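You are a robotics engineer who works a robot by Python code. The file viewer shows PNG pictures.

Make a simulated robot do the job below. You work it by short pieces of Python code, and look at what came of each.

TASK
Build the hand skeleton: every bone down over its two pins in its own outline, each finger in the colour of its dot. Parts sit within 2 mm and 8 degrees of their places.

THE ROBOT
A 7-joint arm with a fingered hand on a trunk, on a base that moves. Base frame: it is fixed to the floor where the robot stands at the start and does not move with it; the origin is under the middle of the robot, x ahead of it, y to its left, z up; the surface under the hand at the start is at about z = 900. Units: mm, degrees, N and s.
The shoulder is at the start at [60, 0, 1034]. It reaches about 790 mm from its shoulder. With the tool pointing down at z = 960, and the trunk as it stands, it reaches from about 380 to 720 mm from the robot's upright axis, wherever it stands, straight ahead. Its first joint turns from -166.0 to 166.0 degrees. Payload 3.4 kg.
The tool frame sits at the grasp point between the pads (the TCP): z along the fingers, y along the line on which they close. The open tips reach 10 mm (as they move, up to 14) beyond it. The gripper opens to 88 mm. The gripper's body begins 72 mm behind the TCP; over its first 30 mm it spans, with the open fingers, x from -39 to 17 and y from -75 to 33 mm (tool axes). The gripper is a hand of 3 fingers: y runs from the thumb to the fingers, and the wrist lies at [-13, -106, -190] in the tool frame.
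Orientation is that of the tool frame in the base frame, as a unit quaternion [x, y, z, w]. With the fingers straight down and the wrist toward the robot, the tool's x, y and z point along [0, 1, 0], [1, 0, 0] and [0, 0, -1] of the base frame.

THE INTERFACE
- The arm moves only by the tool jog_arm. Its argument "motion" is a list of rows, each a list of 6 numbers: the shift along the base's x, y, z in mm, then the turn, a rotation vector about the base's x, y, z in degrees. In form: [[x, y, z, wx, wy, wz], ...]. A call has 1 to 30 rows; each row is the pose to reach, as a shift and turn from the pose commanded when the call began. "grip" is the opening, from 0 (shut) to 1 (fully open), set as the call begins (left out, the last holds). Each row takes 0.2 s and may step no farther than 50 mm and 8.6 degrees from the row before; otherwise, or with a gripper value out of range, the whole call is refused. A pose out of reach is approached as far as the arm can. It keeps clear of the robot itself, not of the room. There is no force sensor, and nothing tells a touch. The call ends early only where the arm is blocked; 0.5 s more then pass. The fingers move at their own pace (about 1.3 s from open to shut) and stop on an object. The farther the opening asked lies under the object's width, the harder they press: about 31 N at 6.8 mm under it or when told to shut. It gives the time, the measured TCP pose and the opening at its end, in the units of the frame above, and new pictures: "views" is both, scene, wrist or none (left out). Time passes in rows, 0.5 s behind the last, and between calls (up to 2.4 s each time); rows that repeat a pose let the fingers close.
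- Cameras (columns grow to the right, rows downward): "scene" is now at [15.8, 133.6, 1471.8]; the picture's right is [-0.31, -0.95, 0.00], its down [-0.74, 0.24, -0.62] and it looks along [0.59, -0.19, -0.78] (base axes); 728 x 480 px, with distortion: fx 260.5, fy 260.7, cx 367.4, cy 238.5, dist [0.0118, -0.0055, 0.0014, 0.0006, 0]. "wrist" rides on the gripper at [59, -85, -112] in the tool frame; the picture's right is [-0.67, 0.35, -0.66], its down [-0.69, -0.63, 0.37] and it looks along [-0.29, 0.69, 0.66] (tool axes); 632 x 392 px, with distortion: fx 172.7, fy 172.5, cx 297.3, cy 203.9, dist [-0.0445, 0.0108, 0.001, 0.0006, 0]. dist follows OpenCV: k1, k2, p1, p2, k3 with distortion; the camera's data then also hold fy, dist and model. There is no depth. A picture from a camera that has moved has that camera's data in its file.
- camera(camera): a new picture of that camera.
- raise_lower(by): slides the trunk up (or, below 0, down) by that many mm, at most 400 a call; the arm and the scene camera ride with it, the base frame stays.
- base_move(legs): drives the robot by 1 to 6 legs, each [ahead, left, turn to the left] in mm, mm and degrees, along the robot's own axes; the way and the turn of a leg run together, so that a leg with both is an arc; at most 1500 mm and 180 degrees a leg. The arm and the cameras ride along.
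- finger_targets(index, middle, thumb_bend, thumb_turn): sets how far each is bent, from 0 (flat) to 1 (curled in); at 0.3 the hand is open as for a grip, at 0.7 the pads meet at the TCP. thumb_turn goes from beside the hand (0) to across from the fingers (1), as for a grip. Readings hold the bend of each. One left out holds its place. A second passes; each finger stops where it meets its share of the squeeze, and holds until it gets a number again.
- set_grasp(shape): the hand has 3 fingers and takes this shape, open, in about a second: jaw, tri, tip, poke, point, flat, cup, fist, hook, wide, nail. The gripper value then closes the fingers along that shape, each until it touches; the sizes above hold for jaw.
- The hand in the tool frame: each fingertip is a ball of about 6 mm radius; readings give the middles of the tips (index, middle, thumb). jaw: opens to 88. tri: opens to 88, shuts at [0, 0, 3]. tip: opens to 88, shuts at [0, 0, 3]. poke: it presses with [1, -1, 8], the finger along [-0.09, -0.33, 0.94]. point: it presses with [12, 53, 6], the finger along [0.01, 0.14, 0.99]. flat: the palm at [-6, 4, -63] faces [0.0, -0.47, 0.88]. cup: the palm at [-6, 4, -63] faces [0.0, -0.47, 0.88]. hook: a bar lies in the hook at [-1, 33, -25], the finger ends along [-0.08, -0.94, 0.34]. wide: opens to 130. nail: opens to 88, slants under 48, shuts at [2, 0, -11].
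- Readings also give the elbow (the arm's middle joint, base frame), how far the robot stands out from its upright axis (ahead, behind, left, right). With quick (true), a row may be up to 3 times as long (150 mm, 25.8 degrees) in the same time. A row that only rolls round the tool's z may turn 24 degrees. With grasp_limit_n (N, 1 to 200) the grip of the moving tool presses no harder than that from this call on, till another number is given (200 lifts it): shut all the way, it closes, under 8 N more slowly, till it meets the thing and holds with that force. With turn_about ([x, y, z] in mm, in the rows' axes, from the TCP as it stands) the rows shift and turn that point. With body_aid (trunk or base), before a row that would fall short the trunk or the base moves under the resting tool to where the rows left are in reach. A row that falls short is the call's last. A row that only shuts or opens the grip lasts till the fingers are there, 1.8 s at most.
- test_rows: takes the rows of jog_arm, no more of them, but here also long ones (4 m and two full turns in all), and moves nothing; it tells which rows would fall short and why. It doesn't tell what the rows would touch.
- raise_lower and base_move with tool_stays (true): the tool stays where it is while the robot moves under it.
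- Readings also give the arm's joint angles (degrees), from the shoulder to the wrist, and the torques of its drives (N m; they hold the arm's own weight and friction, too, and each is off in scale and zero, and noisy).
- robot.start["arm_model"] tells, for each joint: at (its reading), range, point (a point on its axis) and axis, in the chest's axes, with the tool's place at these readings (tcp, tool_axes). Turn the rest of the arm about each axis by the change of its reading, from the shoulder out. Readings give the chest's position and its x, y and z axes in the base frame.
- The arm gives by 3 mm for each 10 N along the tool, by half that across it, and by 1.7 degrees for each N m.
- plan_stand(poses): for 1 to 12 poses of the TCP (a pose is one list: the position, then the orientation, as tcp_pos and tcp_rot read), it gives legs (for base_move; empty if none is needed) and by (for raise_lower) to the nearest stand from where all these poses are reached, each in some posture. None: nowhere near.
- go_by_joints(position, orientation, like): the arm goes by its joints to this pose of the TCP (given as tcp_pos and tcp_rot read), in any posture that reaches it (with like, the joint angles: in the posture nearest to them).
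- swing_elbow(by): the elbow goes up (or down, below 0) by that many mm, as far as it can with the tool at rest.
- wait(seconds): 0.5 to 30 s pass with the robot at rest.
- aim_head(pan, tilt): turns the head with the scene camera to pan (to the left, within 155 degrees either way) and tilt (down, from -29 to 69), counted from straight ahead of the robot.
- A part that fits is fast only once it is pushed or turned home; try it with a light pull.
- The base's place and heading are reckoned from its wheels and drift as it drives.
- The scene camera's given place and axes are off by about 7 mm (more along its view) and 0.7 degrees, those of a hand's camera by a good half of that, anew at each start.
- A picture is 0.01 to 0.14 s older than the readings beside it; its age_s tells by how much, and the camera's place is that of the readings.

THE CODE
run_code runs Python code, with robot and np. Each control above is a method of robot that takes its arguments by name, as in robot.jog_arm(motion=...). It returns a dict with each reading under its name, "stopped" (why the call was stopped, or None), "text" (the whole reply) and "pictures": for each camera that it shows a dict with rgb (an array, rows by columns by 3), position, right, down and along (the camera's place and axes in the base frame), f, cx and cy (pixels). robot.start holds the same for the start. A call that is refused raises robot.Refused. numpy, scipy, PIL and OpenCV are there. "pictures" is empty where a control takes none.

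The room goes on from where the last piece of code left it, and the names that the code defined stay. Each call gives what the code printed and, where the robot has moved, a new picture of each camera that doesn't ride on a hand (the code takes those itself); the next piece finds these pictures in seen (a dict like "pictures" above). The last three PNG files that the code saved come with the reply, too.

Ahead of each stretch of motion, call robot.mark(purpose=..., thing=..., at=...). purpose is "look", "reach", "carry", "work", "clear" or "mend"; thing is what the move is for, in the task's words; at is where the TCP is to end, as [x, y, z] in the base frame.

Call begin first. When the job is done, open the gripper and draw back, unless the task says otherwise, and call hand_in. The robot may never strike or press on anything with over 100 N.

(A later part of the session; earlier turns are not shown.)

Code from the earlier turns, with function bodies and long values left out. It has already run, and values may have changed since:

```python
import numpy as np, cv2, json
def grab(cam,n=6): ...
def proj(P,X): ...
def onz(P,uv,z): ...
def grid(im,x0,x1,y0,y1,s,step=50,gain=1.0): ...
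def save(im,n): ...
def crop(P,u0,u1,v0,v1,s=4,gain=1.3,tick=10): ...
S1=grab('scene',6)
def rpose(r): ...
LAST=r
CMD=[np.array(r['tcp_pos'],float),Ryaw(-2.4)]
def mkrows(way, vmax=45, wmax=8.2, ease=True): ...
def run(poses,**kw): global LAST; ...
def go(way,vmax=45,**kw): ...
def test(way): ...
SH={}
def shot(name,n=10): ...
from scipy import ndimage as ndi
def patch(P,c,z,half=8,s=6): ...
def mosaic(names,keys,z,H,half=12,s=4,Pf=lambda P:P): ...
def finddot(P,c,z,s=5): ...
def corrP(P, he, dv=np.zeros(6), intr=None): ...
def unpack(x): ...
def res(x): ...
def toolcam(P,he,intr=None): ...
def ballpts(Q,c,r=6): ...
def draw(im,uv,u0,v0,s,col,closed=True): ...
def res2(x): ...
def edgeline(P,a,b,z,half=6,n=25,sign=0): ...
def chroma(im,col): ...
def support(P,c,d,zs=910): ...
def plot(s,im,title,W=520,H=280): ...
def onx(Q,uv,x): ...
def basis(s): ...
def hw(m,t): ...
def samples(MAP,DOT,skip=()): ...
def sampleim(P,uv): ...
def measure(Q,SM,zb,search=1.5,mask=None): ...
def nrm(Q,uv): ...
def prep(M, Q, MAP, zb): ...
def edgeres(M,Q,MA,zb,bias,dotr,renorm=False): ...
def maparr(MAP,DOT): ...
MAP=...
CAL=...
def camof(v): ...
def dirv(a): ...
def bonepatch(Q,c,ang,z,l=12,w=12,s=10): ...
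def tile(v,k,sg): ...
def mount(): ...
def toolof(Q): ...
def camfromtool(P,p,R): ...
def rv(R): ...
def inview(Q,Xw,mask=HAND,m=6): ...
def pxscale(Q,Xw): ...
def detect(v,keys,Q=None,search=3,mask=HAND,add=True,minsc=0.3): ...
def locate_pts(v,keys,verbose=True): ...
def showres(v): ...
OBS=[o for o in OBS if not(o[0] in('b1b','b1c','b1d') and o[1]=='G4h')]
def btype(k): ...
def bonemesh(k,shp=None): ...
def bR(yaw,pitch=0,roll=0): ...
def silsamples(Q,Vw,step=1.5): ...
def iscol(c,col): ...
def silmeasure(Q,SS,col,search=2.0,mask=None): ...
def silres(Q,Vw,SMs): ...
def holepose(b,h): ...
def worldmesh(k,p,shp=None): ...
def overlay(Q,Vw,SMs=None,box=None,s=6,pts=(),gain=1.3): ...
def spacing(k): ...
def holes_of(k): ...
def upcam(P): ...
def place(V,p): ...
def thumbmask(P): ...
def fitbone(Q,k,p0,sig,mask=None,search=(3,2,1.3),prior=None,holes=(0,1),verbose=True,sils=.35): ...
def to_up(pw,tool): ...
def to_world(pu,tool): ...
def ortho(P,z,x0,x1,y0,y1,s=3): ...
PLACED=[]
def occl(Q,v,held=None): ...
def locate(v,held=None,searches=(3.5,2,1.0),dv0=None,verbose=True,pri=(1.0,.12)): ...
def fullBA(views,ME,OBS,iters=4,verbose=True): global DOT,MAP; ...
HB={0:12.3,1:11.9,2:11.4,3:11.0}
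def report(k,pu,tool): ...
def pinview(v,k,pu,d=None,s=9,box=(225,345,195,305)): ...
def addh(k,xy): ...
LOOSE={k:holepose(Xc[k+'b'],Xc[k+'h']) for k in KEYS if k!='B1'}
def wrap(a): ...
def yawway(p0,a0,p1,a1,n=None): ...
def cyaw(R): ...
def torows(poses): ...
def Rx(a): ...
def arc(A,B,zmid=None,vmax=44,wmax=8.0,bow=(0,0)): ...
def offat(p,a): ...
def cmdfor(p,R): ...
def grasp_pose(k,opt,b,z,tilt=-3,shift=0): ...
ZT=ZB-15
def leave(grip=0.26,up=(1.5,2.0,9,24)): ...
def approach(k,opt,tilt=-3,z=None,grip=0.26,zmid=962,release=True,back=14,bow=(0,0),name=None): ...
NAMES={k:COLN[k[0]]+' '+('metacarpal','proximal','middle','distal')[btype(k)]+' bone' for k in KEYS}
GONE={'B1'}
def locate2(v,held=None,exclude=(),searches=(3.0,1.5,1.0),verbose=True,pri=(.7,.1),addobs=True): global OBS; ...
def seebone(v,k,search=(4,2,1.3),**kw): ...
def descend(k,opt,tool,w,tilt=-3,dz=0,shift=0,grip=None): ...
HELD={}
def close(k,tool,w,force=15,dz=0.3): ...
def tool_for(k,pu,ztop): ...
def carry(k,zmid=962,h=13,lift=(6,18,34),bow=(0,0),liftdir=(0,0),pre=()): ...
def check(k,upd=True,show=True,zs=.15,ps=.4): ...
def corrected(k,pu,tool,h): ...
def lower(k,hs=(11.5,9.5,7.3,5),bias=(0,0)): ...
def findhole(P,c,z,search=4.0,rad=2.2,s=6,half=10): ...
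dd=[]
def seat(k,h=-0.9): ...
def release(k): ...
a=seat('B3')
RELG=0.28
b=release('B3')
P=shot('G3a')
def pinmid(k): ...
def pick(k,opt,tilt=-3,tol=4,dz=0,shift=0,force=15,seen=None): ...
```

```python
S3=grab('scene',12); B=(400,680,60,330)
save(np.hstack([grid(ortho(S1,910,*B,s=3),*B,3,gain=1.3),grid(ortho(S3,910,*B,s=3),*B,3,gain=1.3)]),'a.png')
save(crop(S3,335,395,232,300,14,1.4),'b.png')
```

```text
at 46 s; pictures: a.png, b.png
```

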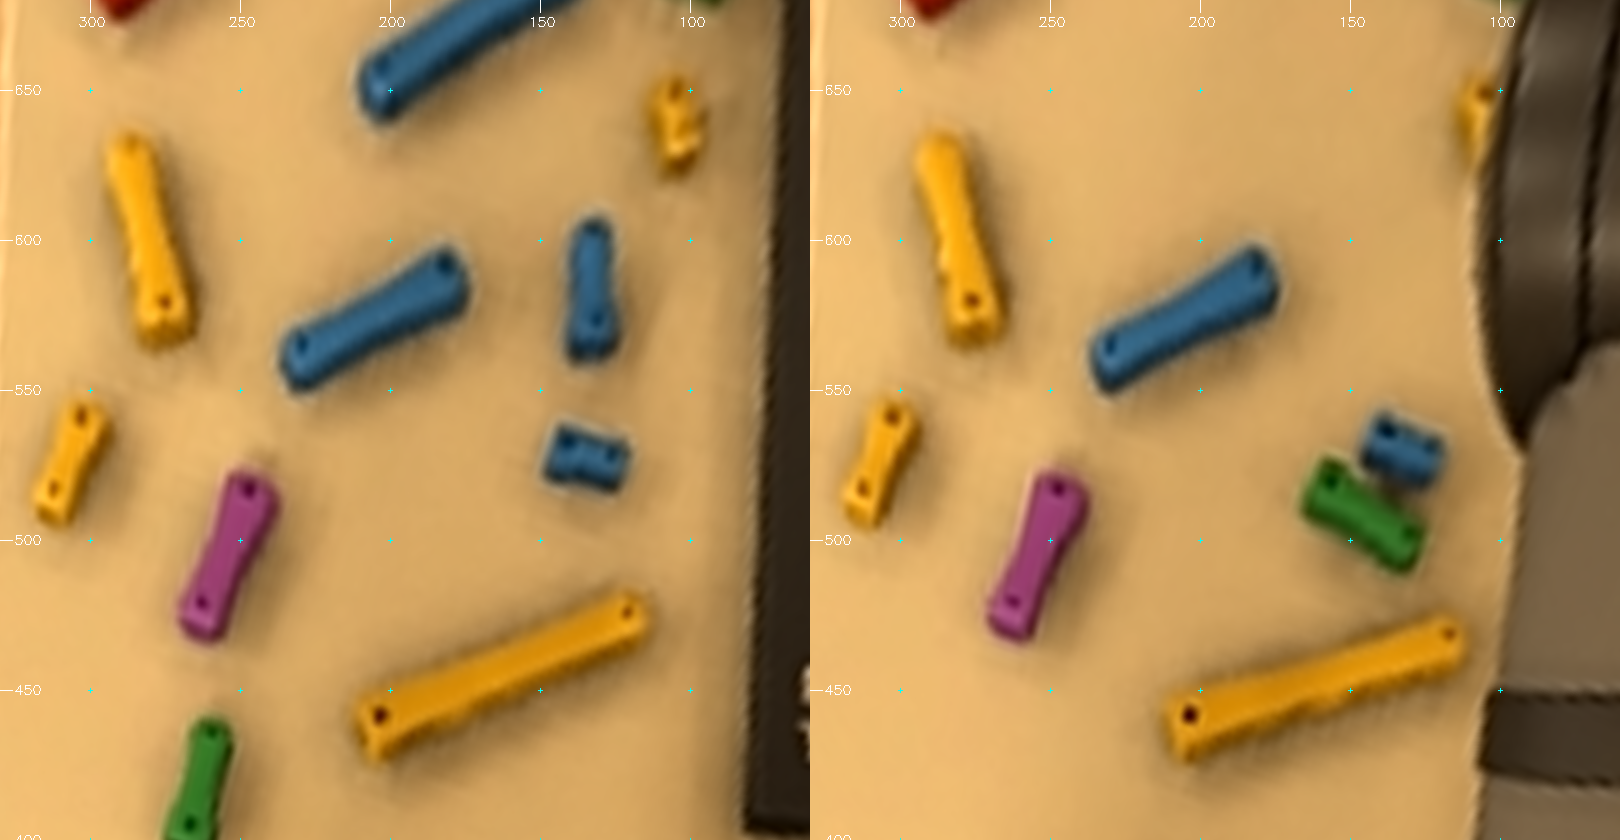

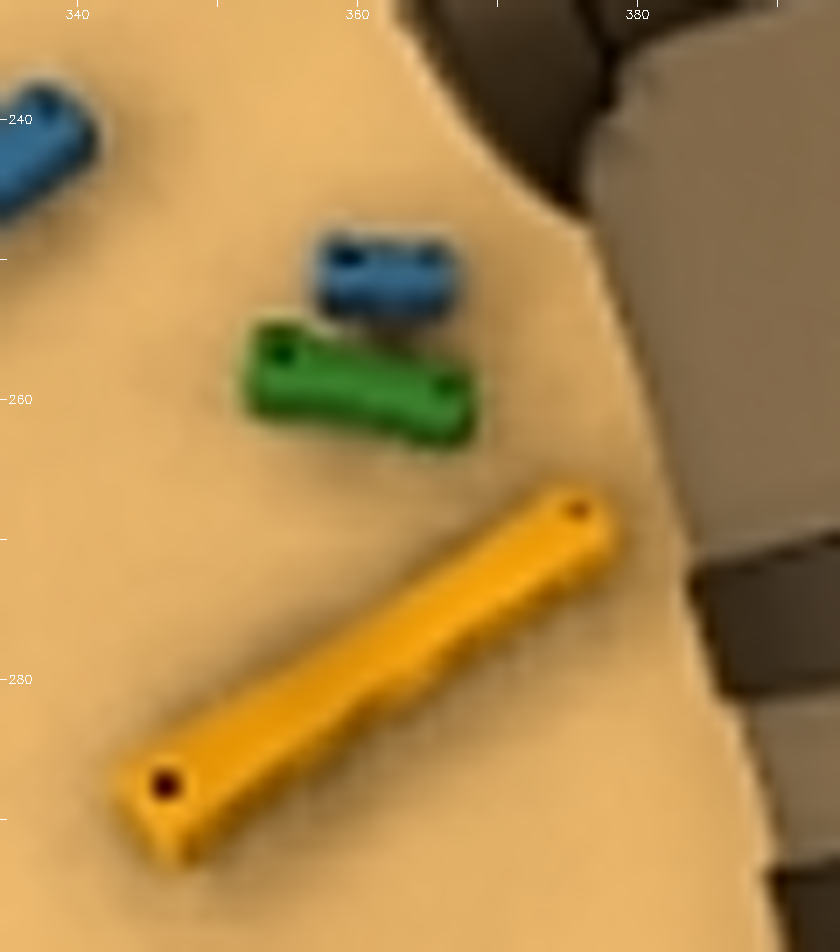

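```python
# re-estimate the nudged bones from the scene picture (offset from unmoved ones)
def scenehole(S,c): 
    c1,q=findhole(S,c,910,3); return onz(S,proj(S,np.r_[c1,910]),912.5)[0][:2] if c1 is not None else np.array(c,float)
sh=CAL['X']['B2b'][:2]-scenehole(S3,(592,181.5)); print(sh,CAL['X']['P2b'][:2]-scenehole(S3,(517,247)))
for k,c in {'G3b':(520,156),'G3h':(502,130.5),'B4b':(536.5,137.5),'B4h':(530,122.5),'Y1b':(442,203.5),'Y1h':(469,117)}.items():
    addh(k,scenehole(S3,c)+sh); OBS=[o for o in OBS if o[1]!=k]
for k in('G3','B4','Y1'): LOOSE[k]=holepose(CAL['X'][k+'b'],CAL['X'][k+'h']); print(k,LOOSE[k].round(1))
GONE.discard('G3')
def close(k,tool,w,force=7,dz=-0.9):
    t=CMD[0]+[0,0,dz]; r=run([(t,CMD[1])]*3,grip=0.0,grasp_limit_n=force); print(r['fingertips'],r['joint torques'])
    v=k+'c'; shot(v); pu0=to_up(w,tool); tool=locate2(v,held=(k,pu0),exclude=(k,)); pu0=to_up(w,tool); pu0[1]=-(np.mean(r['fingertips'][:2],0)[1]+r['fingertips'][2][1])/2-.4
    Q=upcam(SH[v]); pu,d=fitbone(Q,k,pu0,[5,5,.1,8,.1,.1],thumbmask(SH[v]),search=(4,2,1.3)); pf,_=fitbone(Q,k,pu,[5,5,2,8,2,3],thumbmask(SH[v]),search=(1.3,))
    HELD.update(k=k,pu=pu,pu0=pu.copy(),pf0=pf,tips0=np.array(r['fingertips'])); GONE.add(k)
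    tw=np.array(r['fingertips'])@tool[1].T+tool[0]; HELD['tiph']=tw[:,2]-ZT; print('   tip heights over the counter',HELD['tiph'].round(1))
    return overlay(Q,place(bonemesh(k),pu),d,(235,335,195,295),7,place(holes_of(k),pu))
def pick(k,opt,tilt=-4,tol=4,dz=0,shift=0,force=7,seen=None,grip=0.29):
    tool,w,d=seen or seebone(k+'a',k,search=(5,3,1.5,1.3))
    a=overlay(camof(k+'a'),place(bonemesh(k),w),d,(235,335,195,295),5,place(holes_of(k),w)); save(a,'a.png')
    assert len(d)>20 and np.linalg.norm(w[:2]-LOOSE[k][:2])<tol,'not where expected'
    r=descend(k,opt,tool,w,tilt,dz,shift,grip); print(r['fingertips'],r['joint torques'])
    shot(k+'b'); tool,w2,d=seebone(k+'b',k); u=to_up(w2,tool); print('   in hand before closing',u.round(2))
    b=overlay(camof(k+'b'),place(bonemesh(k),w2),d,(235,335,195,295),5,place(holes_of(k),w2)); save(np.hstack([a,b]),'a.png')
    assert len(d)>15 and np.linalg.norm(w2[:2]-w[:2])<2,'moved'
    c=close(k,tool,w2,force,dz=float(np.clip(ZT+9.2-tool[0][2],-2,0))); save(np.hstack([a,b,cv2.resize(c,(500,500),interpolation=cv2.INTER_AREA)]),'a.png')
ZG=10.0
robot.mark(purpose='clear',thing='empty hand',at=(CMD[0]+[0,0,15]).round().tolist())
approach('Y2','L',tilt=-4,release=False,grip=0.42,zmid=965)
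P=shot('Y2a'); print(LAST['fingertips']); save(crop(P,0,632,0,392,2,1.2,20),'b.png')
pick('Y2','L')
```

```text
[ 1.89153773 -3.72018781] [ 4.52387373 -3.81896007]
G3 [ 511.6  139.2  912.1 -122.9]
B4 [ 534.4  126.8  911.7 -110. ]
Y1 [455.8 156.7 913.  -72.5]
t 48.8 cmd [609.4 290.7 943. ] err [ 2.6  0.1 -1.6] [-0.06 -0.05 -0.32] open 33.8 stopped None
[[5.0, 24.4, 2.9], [-9.1, 24.3, 4.3], [0.5, -24.6, 2.9]]
Y2a edges 0 holes 3 0.9 dv [-0.03, 0.34, -0.43, 0.01, -0.04, -0.11] tool [611.55, 289.86, 941.12] true-cmd [2.17, -0.86, -1.9] [-0.13, -0.14, -0.41]
Y2 fit [609.   276.8  912.65  11.01   0.01  -0.  ] n 73 med 0.1 holes [(0, [-0.09, -0.37]), (1, [0.12, 0.01])]
   moved [-0.08 -0.03 -0.37]
t 50.2 cmd [612.3 277.7 912.6] err [ 3.1 -1.3  0.5] [-0.04 -0.19  0.08] open 26.1 stopped None
[[5.0, 19.3, 3.5], [-10.3, 19.1, 4.4], [-0.1, -18.9, 2.3]] [-0.29, -11.21, -2.48, -4.51, -0.35, 0.11, 0.07]
Y2b edges 0 holes 3 1.2 dv [-0.38, 0.37, -0.31, -0.01, -0.05, -0.28] tool [614.84, 276.84, 911.97] true-cmd [2.52, -0.87, -0.67] [-0.13, -0.09, -0.04]
Y2 fit [608.99 276.49 912.64  11.26  -0.    -0.  ] n 60 med 0.19 holes [(1, [0.03, -0.26])]
   moved [-0.01 -0.3   0.25]
   in hand before closing [-5.8   0.77  0.72 -0.12 -0.04  3.98]
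t 51.4 cmd [612.3 277.7 910.6] err [ 1.9 -0.2  0.3] [ 0.07 -0.18  0.08] open 11.7 stopped None
[[4.8, 10.4, 3.0], [-10.3, 9.7, 2.7], [-0.6, -13.3, 1.6]] [0.47, -9.68, -2.28, -4.07, -0.22, 0.15, -0.01]
Y2c edges 0 holes 3 0.5 dv [0.29, 0.48, -0.04, -0.01, -0.13, -0.11] tool [614.56, 277.8, 910.69] true-cmd [2.24, 0.1, 0.04] [-0.09, -0.26, 0.12]
Y2 fit [-5.96  1.64  1.93 -1.79  0.13  3.97] n 45 med 0.31 holes [(1, [0.07, -0.27])]
Y2 fit [-6.21  1.58  1.   -1.95 -0.78  0.31] n 45 med 0.13 holes [(1, [0.0, -0.02])]
   tip heights over the counter [7.7 7.9 7.4]
at 51 s; pictures: scene, b.png, a.png
```

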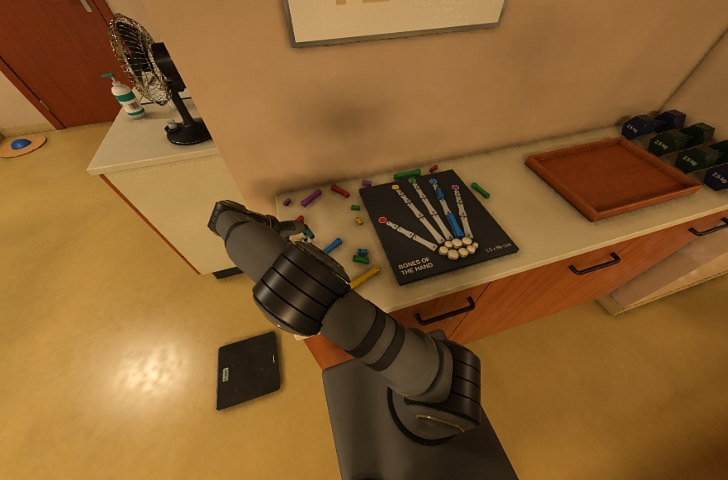

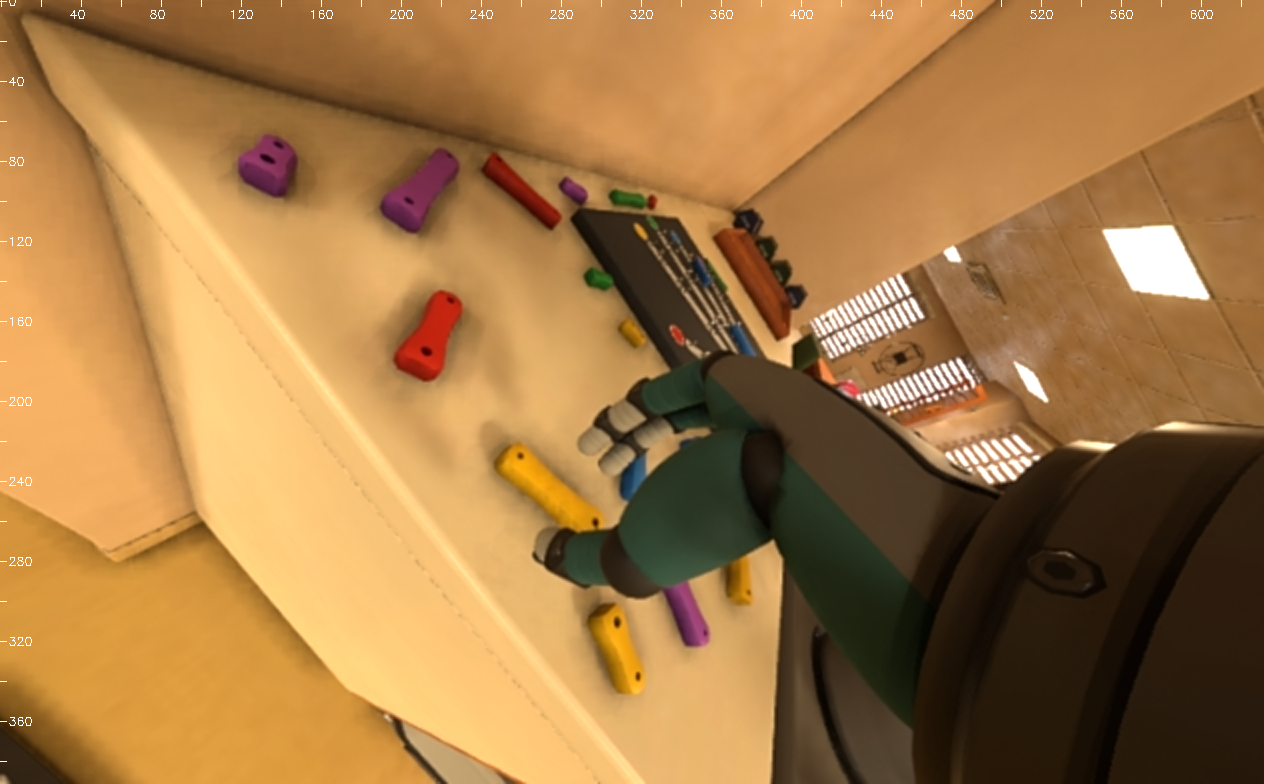

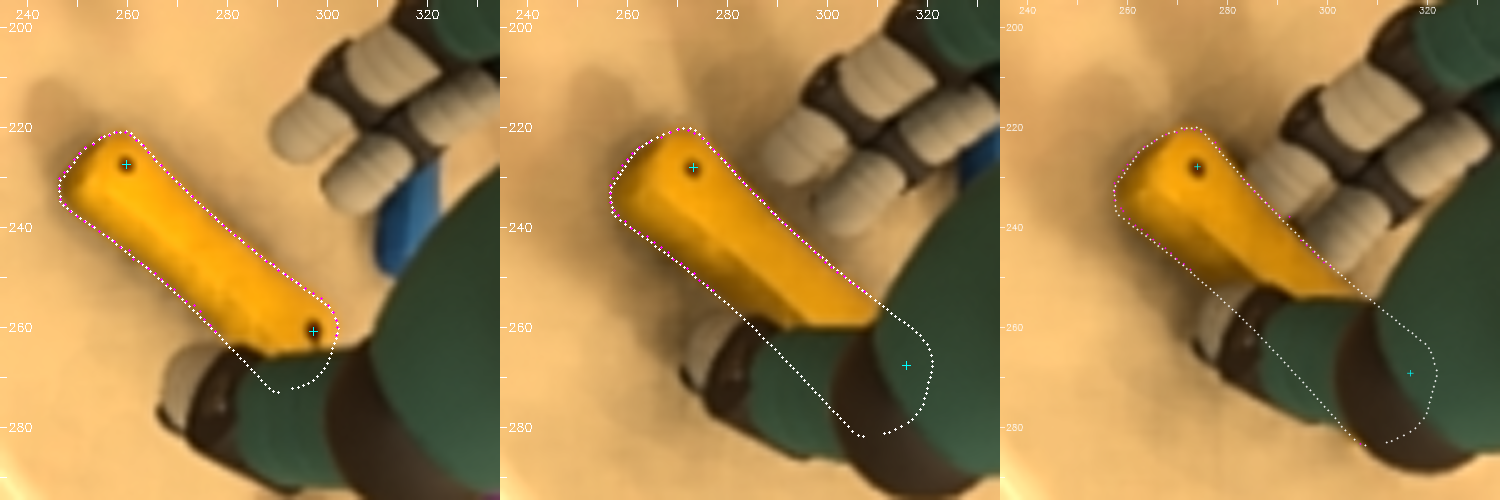

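```python
OFFC=np.array([2.35,-0.4,-0.4])
def descend(k,opt,tool,w,tilt=-4,dz=0,shift=0,grip=None):
    LOOSE[k]=w[:4].copy(); p,R=grasp_pose(k,opt,w,ZT+ZG+dz,tilt,shift); pc=p-(np.array([.65,.65,.85])*OFFC+np.array([.35,.35,.15])*(tool[0]-CMD[0])); Rc=R@tool[1].T@CMD[1]; c0=CMD[0].copy(); h=c0[2]-pc[2]
    robot.mark(purpose='reach',thing=NAMES[k],at=p.round().tolist())
    rows=[(c0+(pc-c0)*[.6,.6,.15],Rc),(pc+[0,0,h*.6],Rc),(pc+[0,0,h*.28],Rc),(pc+[0,0,2.5],Rc),(pc,Rc)]
    return run(rows,**({} if grip is None else {'grip':grip}))
carry('Y2',zmid=952); save(check('Y2'),'b.png')
```

```text
t 55.5 cmd [622.2 -70.  939.1] err [ 1.2  0.9 -0.2] [ 0.   -0.18  0.22] open 9.8 stopped None
[[4.8, 10.4, 3.0], [-10.2, 10.1, 2.7], [-0.3, -13.1, 1.5]] [-0.52, -9.59, -2.87, -4.8, -0.32, -0.11, 0.06]
Y2_5 edges (558, 0.065) holes 0 0 dv [-0.07, 0.75, -0.62, -0.1, 0.01, -0.02] tool [623.43, -69.21, 937.54] true-cmd [1.18, 0.74, -1.6] [-0.07, -0.11, 0.24]
Y2 fit [-5.85  1.23  1.92 -1.47  0.13  3.75] n 34 med 0.21 holes [(1, [0.04, -0.08])]
   change since grasp [ 0.11 -0.42 -0.01  0.32 -0.01 -0.21] free [0.44 0.04 1.05 0.11 0.66 1.39] tips [[0.0, 0.0, 0.0], [0.1, 0.4, 0.0], [0.3, 0.2, -0.1]]
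Y2 holes (along,across,height over seat) base (-1.02, 0.89, 11.68) head (-1.02, 1.3, 11.77) pitch/roll [-0.1 -0.1]
at 55 s; pictures: scene, b.png
```

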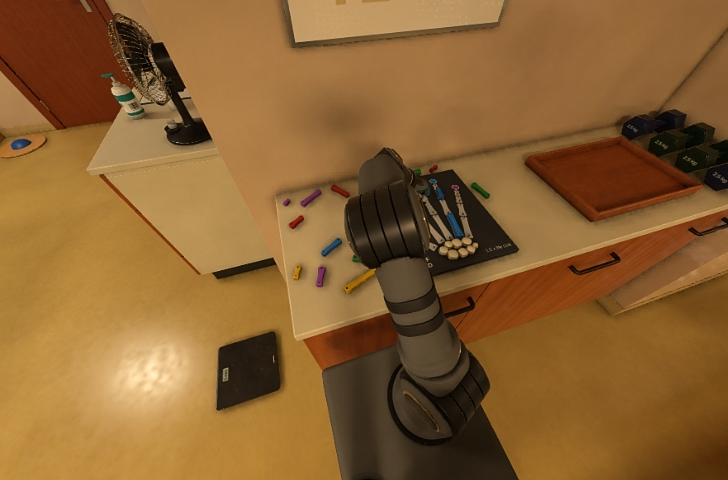

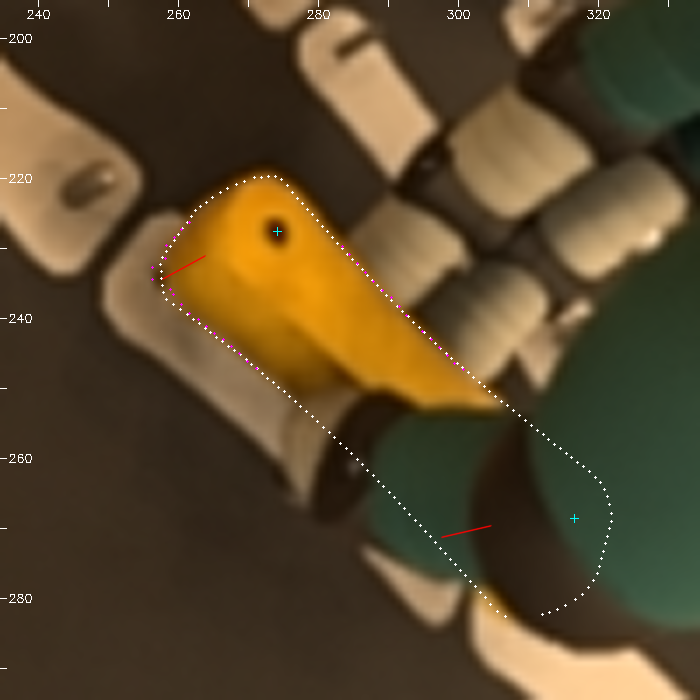

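```python
OFFB=np.array([2.15,-0.25,0.1])
def corrected(k,pu,tool,h,blend=0.0):
    p,R=tool_for(k,pu,CAL['zb']+HB[btype(k)]+h); return p-((1-blend)*(tool[0]-CMD[0])+blend*OFFB),R@tool[1].T@CMD[1]
def lower(k,hs=(11.0,9.3,7.3,5),bias=(0,0),blend=.4):
    robot.mark(purpose='work',thing=NAMES[k]+' onto its two pins',at=corrected(k,HELD['pu'],HELD['tool'],0)[0].round().tolist())
    d=dirv(MAP[k][2]); b=np.r_[d*bias[0]+np.array([-d[1],d[0]])*bias[1],0]
    rows=[corrected(k,HELD['pu'],HELD['tool'],h,blend) for h in hs]; r=run([(p+b,R) for p,R in rows]); print(r['joint torques']); return r
def carry(k,zmid=955,h=12.2,lift=(6,18,34),bow=(0,0),liftdir=(0,0),pre=(),off=None):
    p,R=tool_for(k,HELD['pu'],CAL['zb']+HB[btype(k)]+h); T=(p-(OFFB if off is None else off),cmdfor(p,R)[1])
    rows=[(CMD[0]+np.r_[np.array(liftdir)*max(0,u-lift[0])/(lift[-1]-lift[0]),u],CMD[1]) for u in lift] if lift else [tuple(CMD)]
    for w in pre: rows+=arc(rows[-1],w)
    rows+=arc(rows[-1],(T[0]+[0,0,14],T[1]),zmid,bow=bow)+[(T[0]+[0,0,8],T[1]),(T[0]+[0,0,2.5],T[1]),T]
    if not lift: rows=rows[1:]
    t=robot.test_rows(motion=torows(rows[::-2][::-1] if len(rows)>30 else rows))['text']
    if 'every row is in reach' not in t: print(t); raise RuntimeError('reach')
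    robot.mark(purpose='carry',thing=NAMES[k],at=(p-[0,0,h]).round().tolist())
    r=run(rows); print(r['fingertips'],r['joint torques']); return r
lower('Y2',hs=(10.6,),blend=.5); save(check('Y2'),'a.png')
```

```text
t 55.9 cmd [622.9 -70.5 937.2] err [ 1.  2. -1.] [-0.1  -0.19  0.09] open 9.8 stopped None
[0.01, -8.84, -2.63, -5.24, -0.21, 0.01, 0.08]
Y2_6 edges (545, 0.061) holes 0 0 dv [-0.14, 0.35, -0.66, -0.01, 0.04, 0.07] tool [624.31, -69.05, 936.43] true-cmd [1.42, 1.44, -0.72] [-0.22, -0.24, 0.21]
Y2 fit [-5.88  1.24  1.92 -1.64  0.17  3.65] n 34 med 0.18 holes [(1, [0.08, -0.11])]
   change since grasp [ 0.08 -0.41 -0.02  0.15  0.03 -0.32] free [ 0.37  0.09  0.94 -0.31  0.83  0.52] tips [[0.0, 0.0, 0.0], [0.1, 0.4, 0.0], [0.3, 0.2, -0.1]]
Y2 holes (along,across,height over seat) base (-0.15, 1.32, 10.56) head (-0.15, 1.13, 10.64) pitch/roll [-0.1 -0.3]
at 56 s; pictures: scene, a.png
```

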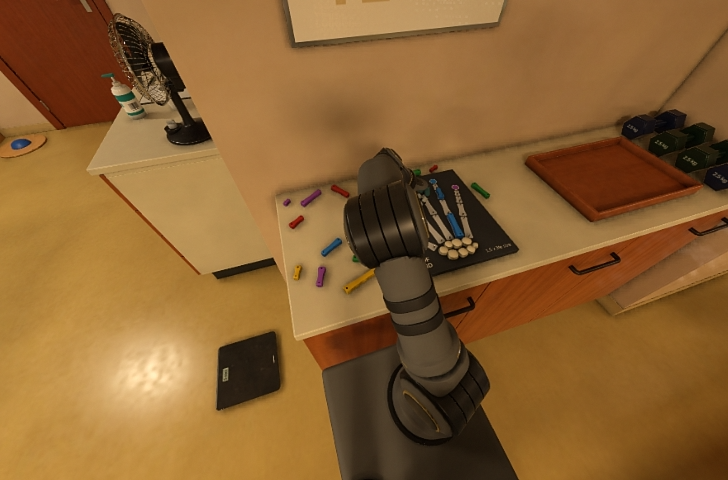

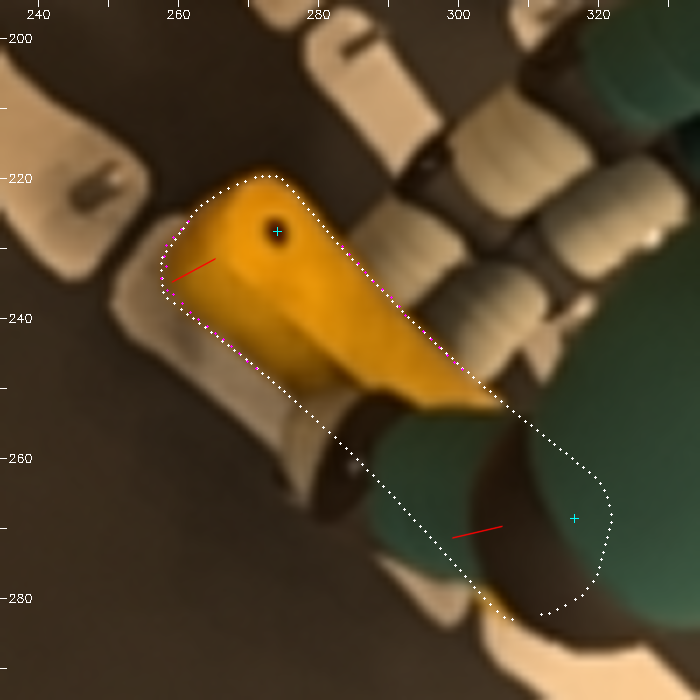

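```python
lower('Y2',hs=(10.2,9.0,7.2,5),blend=.1); save(check('Y2'),'a.png')
```

```text
t 57.1 cmd [623.1 -71.5 931.5] err [ 1.9  0.2 -1.1] [-0.27  0.28 -0.14] open 9.8 stopped None
[0.52, -8.96, -2.85, -5.14, -0.29, -0.15, 0.0]
Y2_7 edges (514, 0.059) holes 0 0 dv [0.57, 1.13, -0.24, -0.04, -0.01, 0.01] tool [625.41, -70.88, 930.54] true-cmd [2.32, 0.61, -0.91] [-0.32, 0.16, -0.03]
Y2 fit [-6.23  1.25  1.91 -0.71  0.18  3.66] n 30 med 0.2 holes [(1, [0.08, -0.1])]
   change since grasp [-0.27 -0.39 -0.02  1.07  0.05 -0.31] free [-0.06 -0.06  0.77  0.67  0.95  0.91] tips [[0.0, 0.0, 0.0], [0.1, 0.4, 0.0], [-0.5, 0.5, 1.6]]
Y2 holes (along,across,height over seat) base (0.42, -1.02, 4.99) head (0.42, -0.39, 4.54) pitch/roll [ 0.5 -0.1]
at 57 s; pictures: scene, a.png
```

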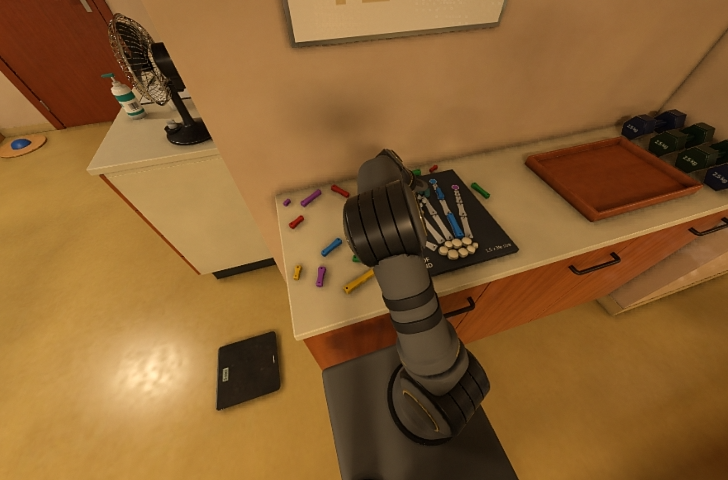

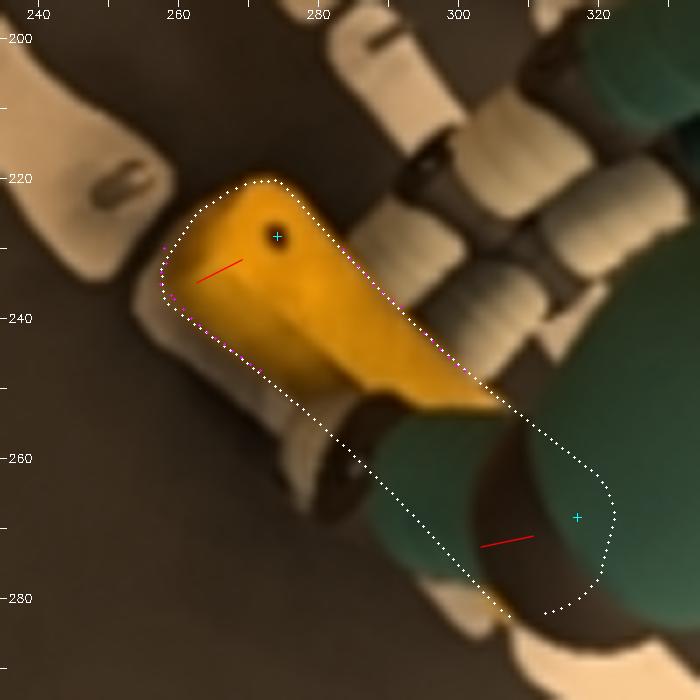

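```python
def finish(k):
    assert HELD['e'][:,2].max()<6.5
    a=seat(k); assert HELD['e'][:,2].max()<1.3
    b=release(k); save(np.hstack([a,b]),'a.png')
finish('Y2')
approach('B2','L',tilt=-4,release=False,grip=0.38,zmid=962)
P=shot('B2a'); save(crop(P,0,632,0,392,2,1.2,20),'b.png')
```

```text
t 57.8 cmd [623.1 -71.5 925.8] err [2.  0.1 1.2] [-0.27  0.17 -0.13] open 9.4 stopped None
[0.99, -8.08, -2.74, -4.35, -0.22, -0.09, 0.01]
Y2_8 edges (508, 0.063) holes 0 0 dv [0.14, 1.21, -0.22, -0.13, -0.03, -0.1] tool [625.1, -71.03, 926.67] true-cmd [2.02, 0.46, 0.89] [-0.31, 0.09, -0.05]
Y2 fit [-6.16  1.38  1.93 -0.97  0.21  3.85] n 27 med 0.13 holes [(1, [0.06, -0.03])]
   change since grasp [-0.2  -0.26 -0.01  0.82  0.07 -0.12] free [-0.06 -0.02  1.01  0.14  1.94  2.77] tips [[0.0, 0.0, 0.0], [0.9, 0.0, 1.7], [-0.5, 0.5, 1.6]]
Y2 holes (along,across,height over seat) base (0.16, -0.88, 1.09) head (0.16, -0.5, 0.7) pitch/roll [0.4 0.1]
t 59.1 cmd [623.1 -71.5 949.8] err [3.1 2.  0.4] [-0.27  0.17 -0.13] open 22.7 stopped None
Y2r edges (544, 0.057) holes 0 0 dv [0.11, 0.95, -0.59, -0.01, 0.01, 0.08] tool [625.52, -70.85, 949.22] true-cmd [2.43, 0.64, -0.57] [-0.32, 0.08, 0.01]
placed Y2 offset [-0.25 -0.98  0.34] 23
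t 62.8 cmd [564.4 200.5 943.3] err [ 2.4  0.3 -0.1] [-0.2  -0.1   0.01] open 31.9 stopped None
at 63 s; pictures: scene, a.png, b.png
```

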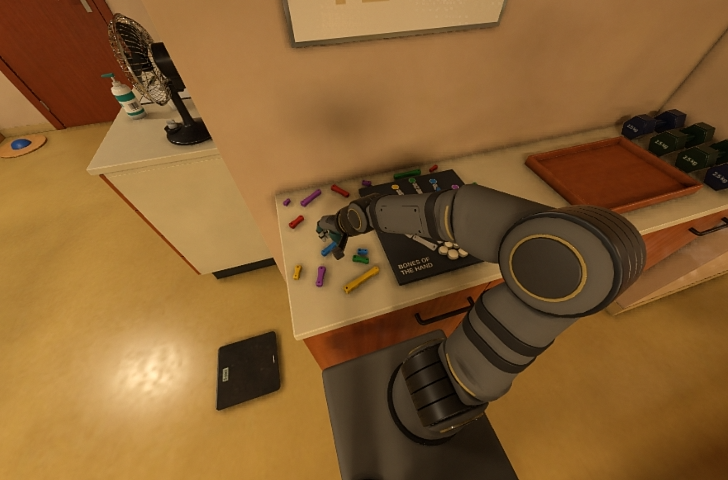

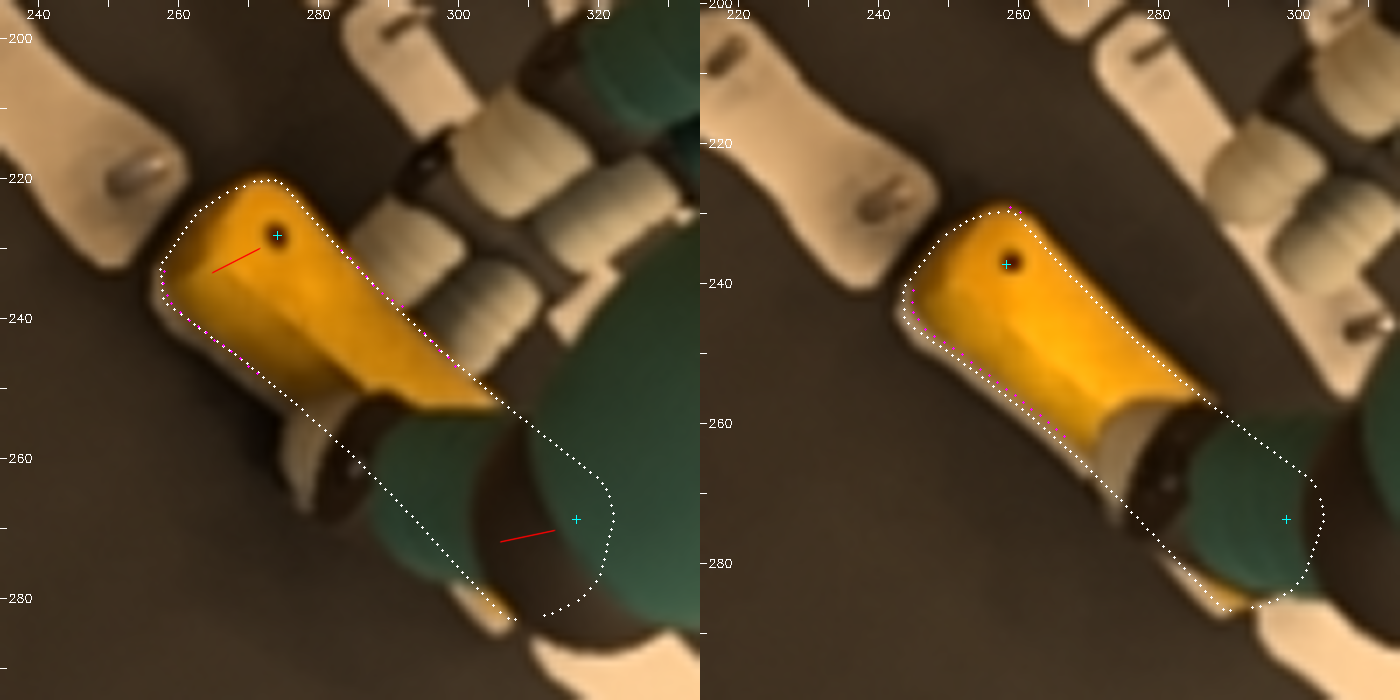

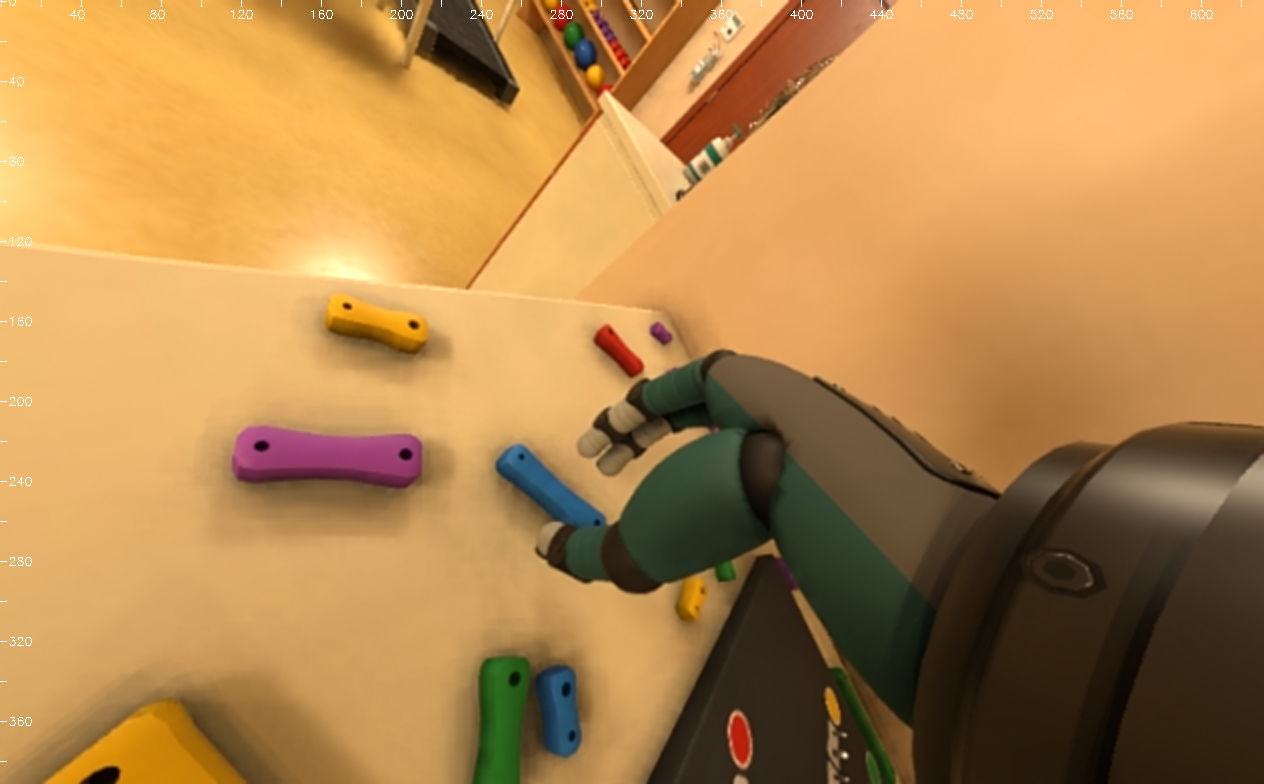

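```python
print(LAST['elbow'],LAST['joint angles'])
pick('B2','L'); assert HELD['tiph'].max()<8.8
carry('B2'); save(check('B2'),'b.png')
T=[crop(SH[v],225,325,312,392,7,1.3) for v in('B2a','B2b')]; save(np.hstack(T),'c.png')
```

```text
[214.1, 43.6, 1282.6] [-90.7, -19.6, -80.2, 131.6, -12.1, 13.8, -14.7]
B2a edges (22, 0.061) holes 2 0.3 dv [-0.07, 0.35, -0.92, 0.02, 0.02, 0.14] tool [565.88, 201.15, 942.46] true-cmd [1.5, 0.69, -0.81] [-0.18, 0.05, 0.16]
B2 fit [580.77 201.25 912.64 117.63   0.    -0.  ] n 70 med 0.07 holes [(1, [0.05, -0.05])]
   moved [0.08 0.05 0.17]
t 64.3 cmd [577.1 206.5 911.2] err [ 1.6 -0.8  0.9] [-0.1   0.15 -0.05] open 26.7 stopped None
[[4.6, 18.8, 3.2], [-8.5, 18.9, 3.1], [0.0, -18.9, 1.7]] [0.0, 2.69, 1.58, -4.6, 0.1, -0.44, 0.01]
B2b edges 0 holes 2 0.3 dv [-0.19, 0.02, -0.29, -0.01, 0.02, 0.01] tool [578.22, 206.13, 911.08] true-cmd [1.12, -0.39, -0.12] [-0.16, 0.17, -0.02]
B2 fit [581.   201.26 912.64 117.79   0.    -0.  ] n 61 med 0.13 holes [(1, [0.06, -0.03])]
   moved [0.23 0.01 0.15]
   in hand before closing [-5.6  -0.33  1.54  0.34  0.06  3.91]
t 65.4 cmd [577.1 206.5 910.1] err [ 1.2 -0.3  2.3] [-0.1   0.15 -0.05] open 8.0 stopped None
[[4.9, 10.0, 4.3], [-8.6, 8.8, 4.5], [-0.1, -15.1, 3.3]] [-0.49, 2.16, 0.85, -3.5, 0.01, -0.07, 0.0]
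B2c edges 0 holes 2 0.3 dv [-0.37, -0.6, -0.96, -0.03, 0.03, 0.01] tool [577.88, 206.69, 911.11] true-cmd [0.78, 0.18, 1.06] [-0.03, 0.17, 0.0]
B2 fit [-6.19  2.39  1.51 -0.97  0.18  3.96] n 54 med 0.15 holes [(1, [0.08, -0.04])]
B2 fit [-6.48  1.93  0.65 -1.16  0.28  3.11] n 54 med 0.1 holes [(1, [0.01, -0.0])]
   tip heights over the counter [6.8 6.5 6. ]
t 70.7 cmd [ 600.5 -164.5  938.4] err [ 1.2  0.3 -0.2] [-0.18  0.26  0.07] open 8.9 stopped None
[[5.4, 10.5, 2.7], [-10.2, 10.3, 2.6], [-1.1, -13.6, 2.9]] [-0.47, -10.61, -3.13, -4.66, -0.35, -0.1, 0.06]
B2_9 edges (607, 0.077) holes 0 0 dv [0.3, 0.4, -1.15, -0.03, -0.05, -0.01] tool [602.62, -164.94, 937.57] true-cmd [2.1, -0.46, -0.84] [-0.35, 0.24, 0.03]
B2 fit [-7.01  0.93  1.51 -0.14 -0.03  3.71] n 50 med 0.13 holes [(1, [0.01, -0.17])]
   change since grasp [-0.82 -1.46  0.01  0.83 -0.21 -0.26] free [-0.36 -0.58  1.06  1.27 -1.22 -1.34] tips [[0.5, 0.5, -1.6], [-1.6, 1.5, -1.9], [-1.0, 1.5, -0.4]]
B2 holes (along,across,height over seat) base (-0.79, -2.02, 11.43) head (-0.8, -1.32, 11.34) pitch/roll [ 0.1 -0.5]
at 71 s; pictures: scene, a.png, b.png, c.png
```

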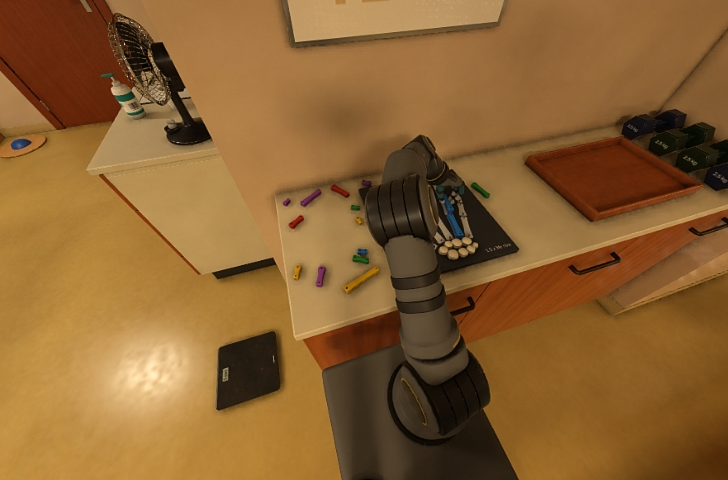

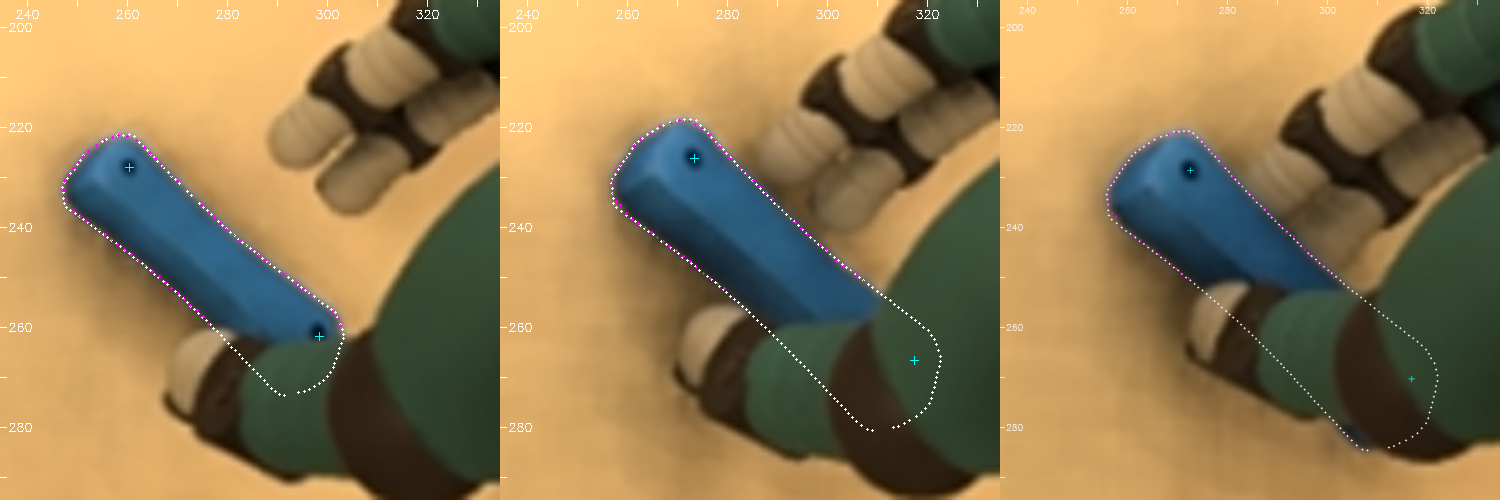

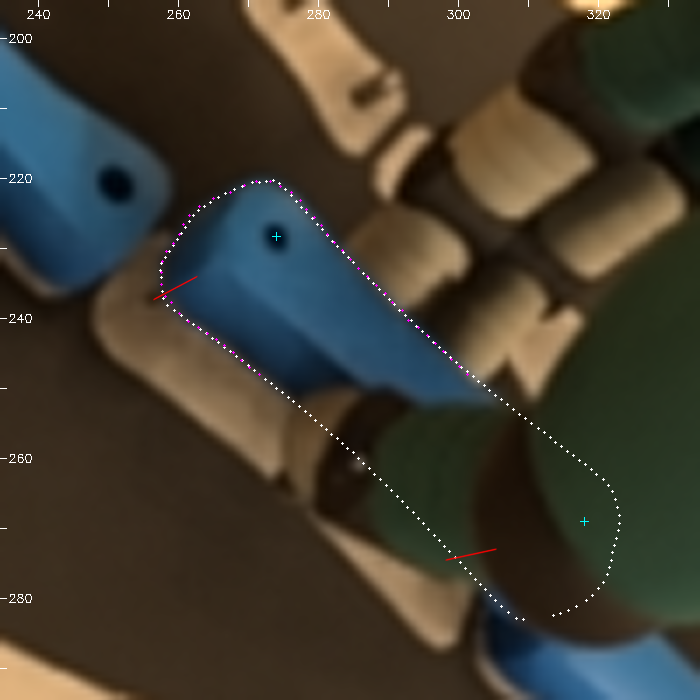

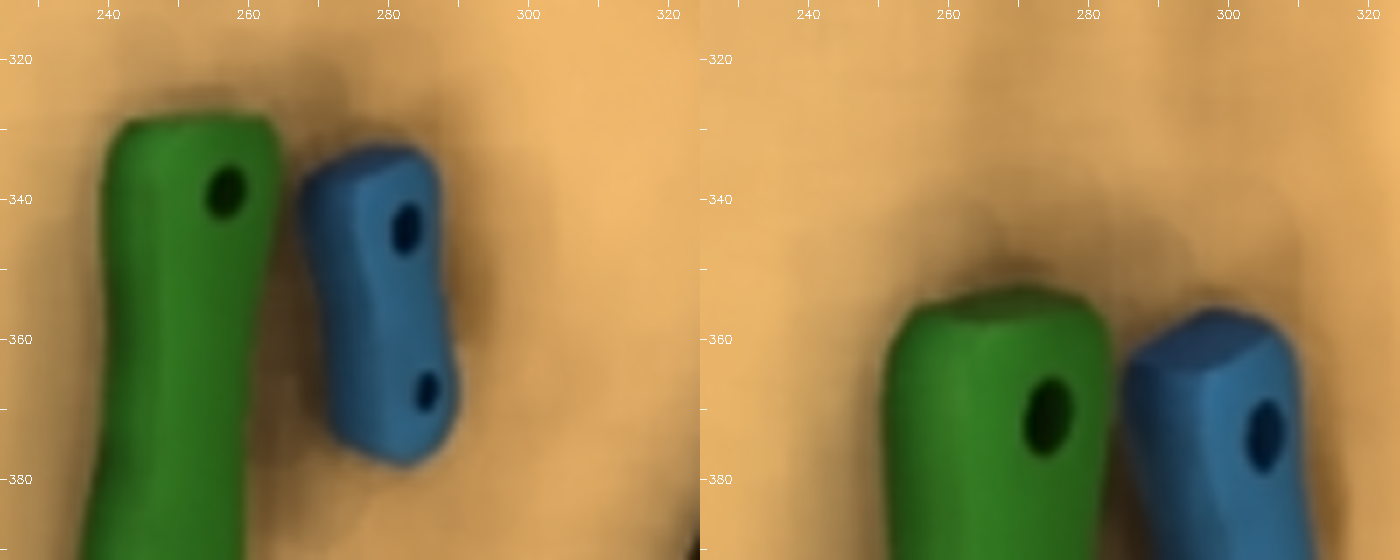

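```python
def refit(k,dz):
    HELD['pu0'][2]+=dz; P=SH[HELD['v']]; pu,d=fitbone(upcam(P),k,HELD['pu'],[5,5,.1,8,.4,.5],thumbmask(P),search=(2,1.2),prior=HELD['pu0']); HELD['pu']=pu; HELD['e']=report(k,pu,HELD['tool'])
refit('B2',1.0)
lower('B2',hs=(10.6,9.2,7.2,5),blend=.15); save(check('B2'),'a.png')
```

```text
B2 fit [-6.68  1.65  2.5  -0.32  0.06  3.64] n 51 med 0.17 holes [(1, [0.04, -0.17])]
B2 holes (along,across,height over seat) base (-0.48, -1.13, 12.4) head (-0.48, -0.61, 12.24) pitch/roll [ 0.2 -0.6]
t 71.9 cmd [ 601.1 -163.8  931. ] err [ 3.2 -0.9  1. ] [0.18 0.2  0.05] open 8.9 stopped None
[-0.45, -11.18, -3.24, -4.73, -0.36, -0.11, 0.08]
B2_10 edges (595, 0.082) holes 0 0 dv [-0.26, 0.71, -1.18, -0.09, -0.0, 0.01] tool [603.6, -163.84, 930.48] true-cmd [2.45, -0.05, -0.48] [0.05, 0.19, 0.1]
B2 fit [-6.94  1.57  2.49 -0.29  0.26  3.67] n 44 med 0.11 holes [(1, [0.11, -0.08])]
   change since grasp [-0.75 -0.82 -0.02  0.68  0.09 -0.3 ] free [-0.59 -0.23  1.66  0.14  0.58 -1.19] tips [[0.5, 0.5, -1.6], [-1.6, 1.5, -1.9], [-1.0, 1.5, -0.4]]
B2 holes (along,across,height over seat) base (0.0, 0.3, 5.34) head (0.0, 0.38, 5.12) pitch/roll [0.2 0.4]
at 72 s; pictures: scene, a.png
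```

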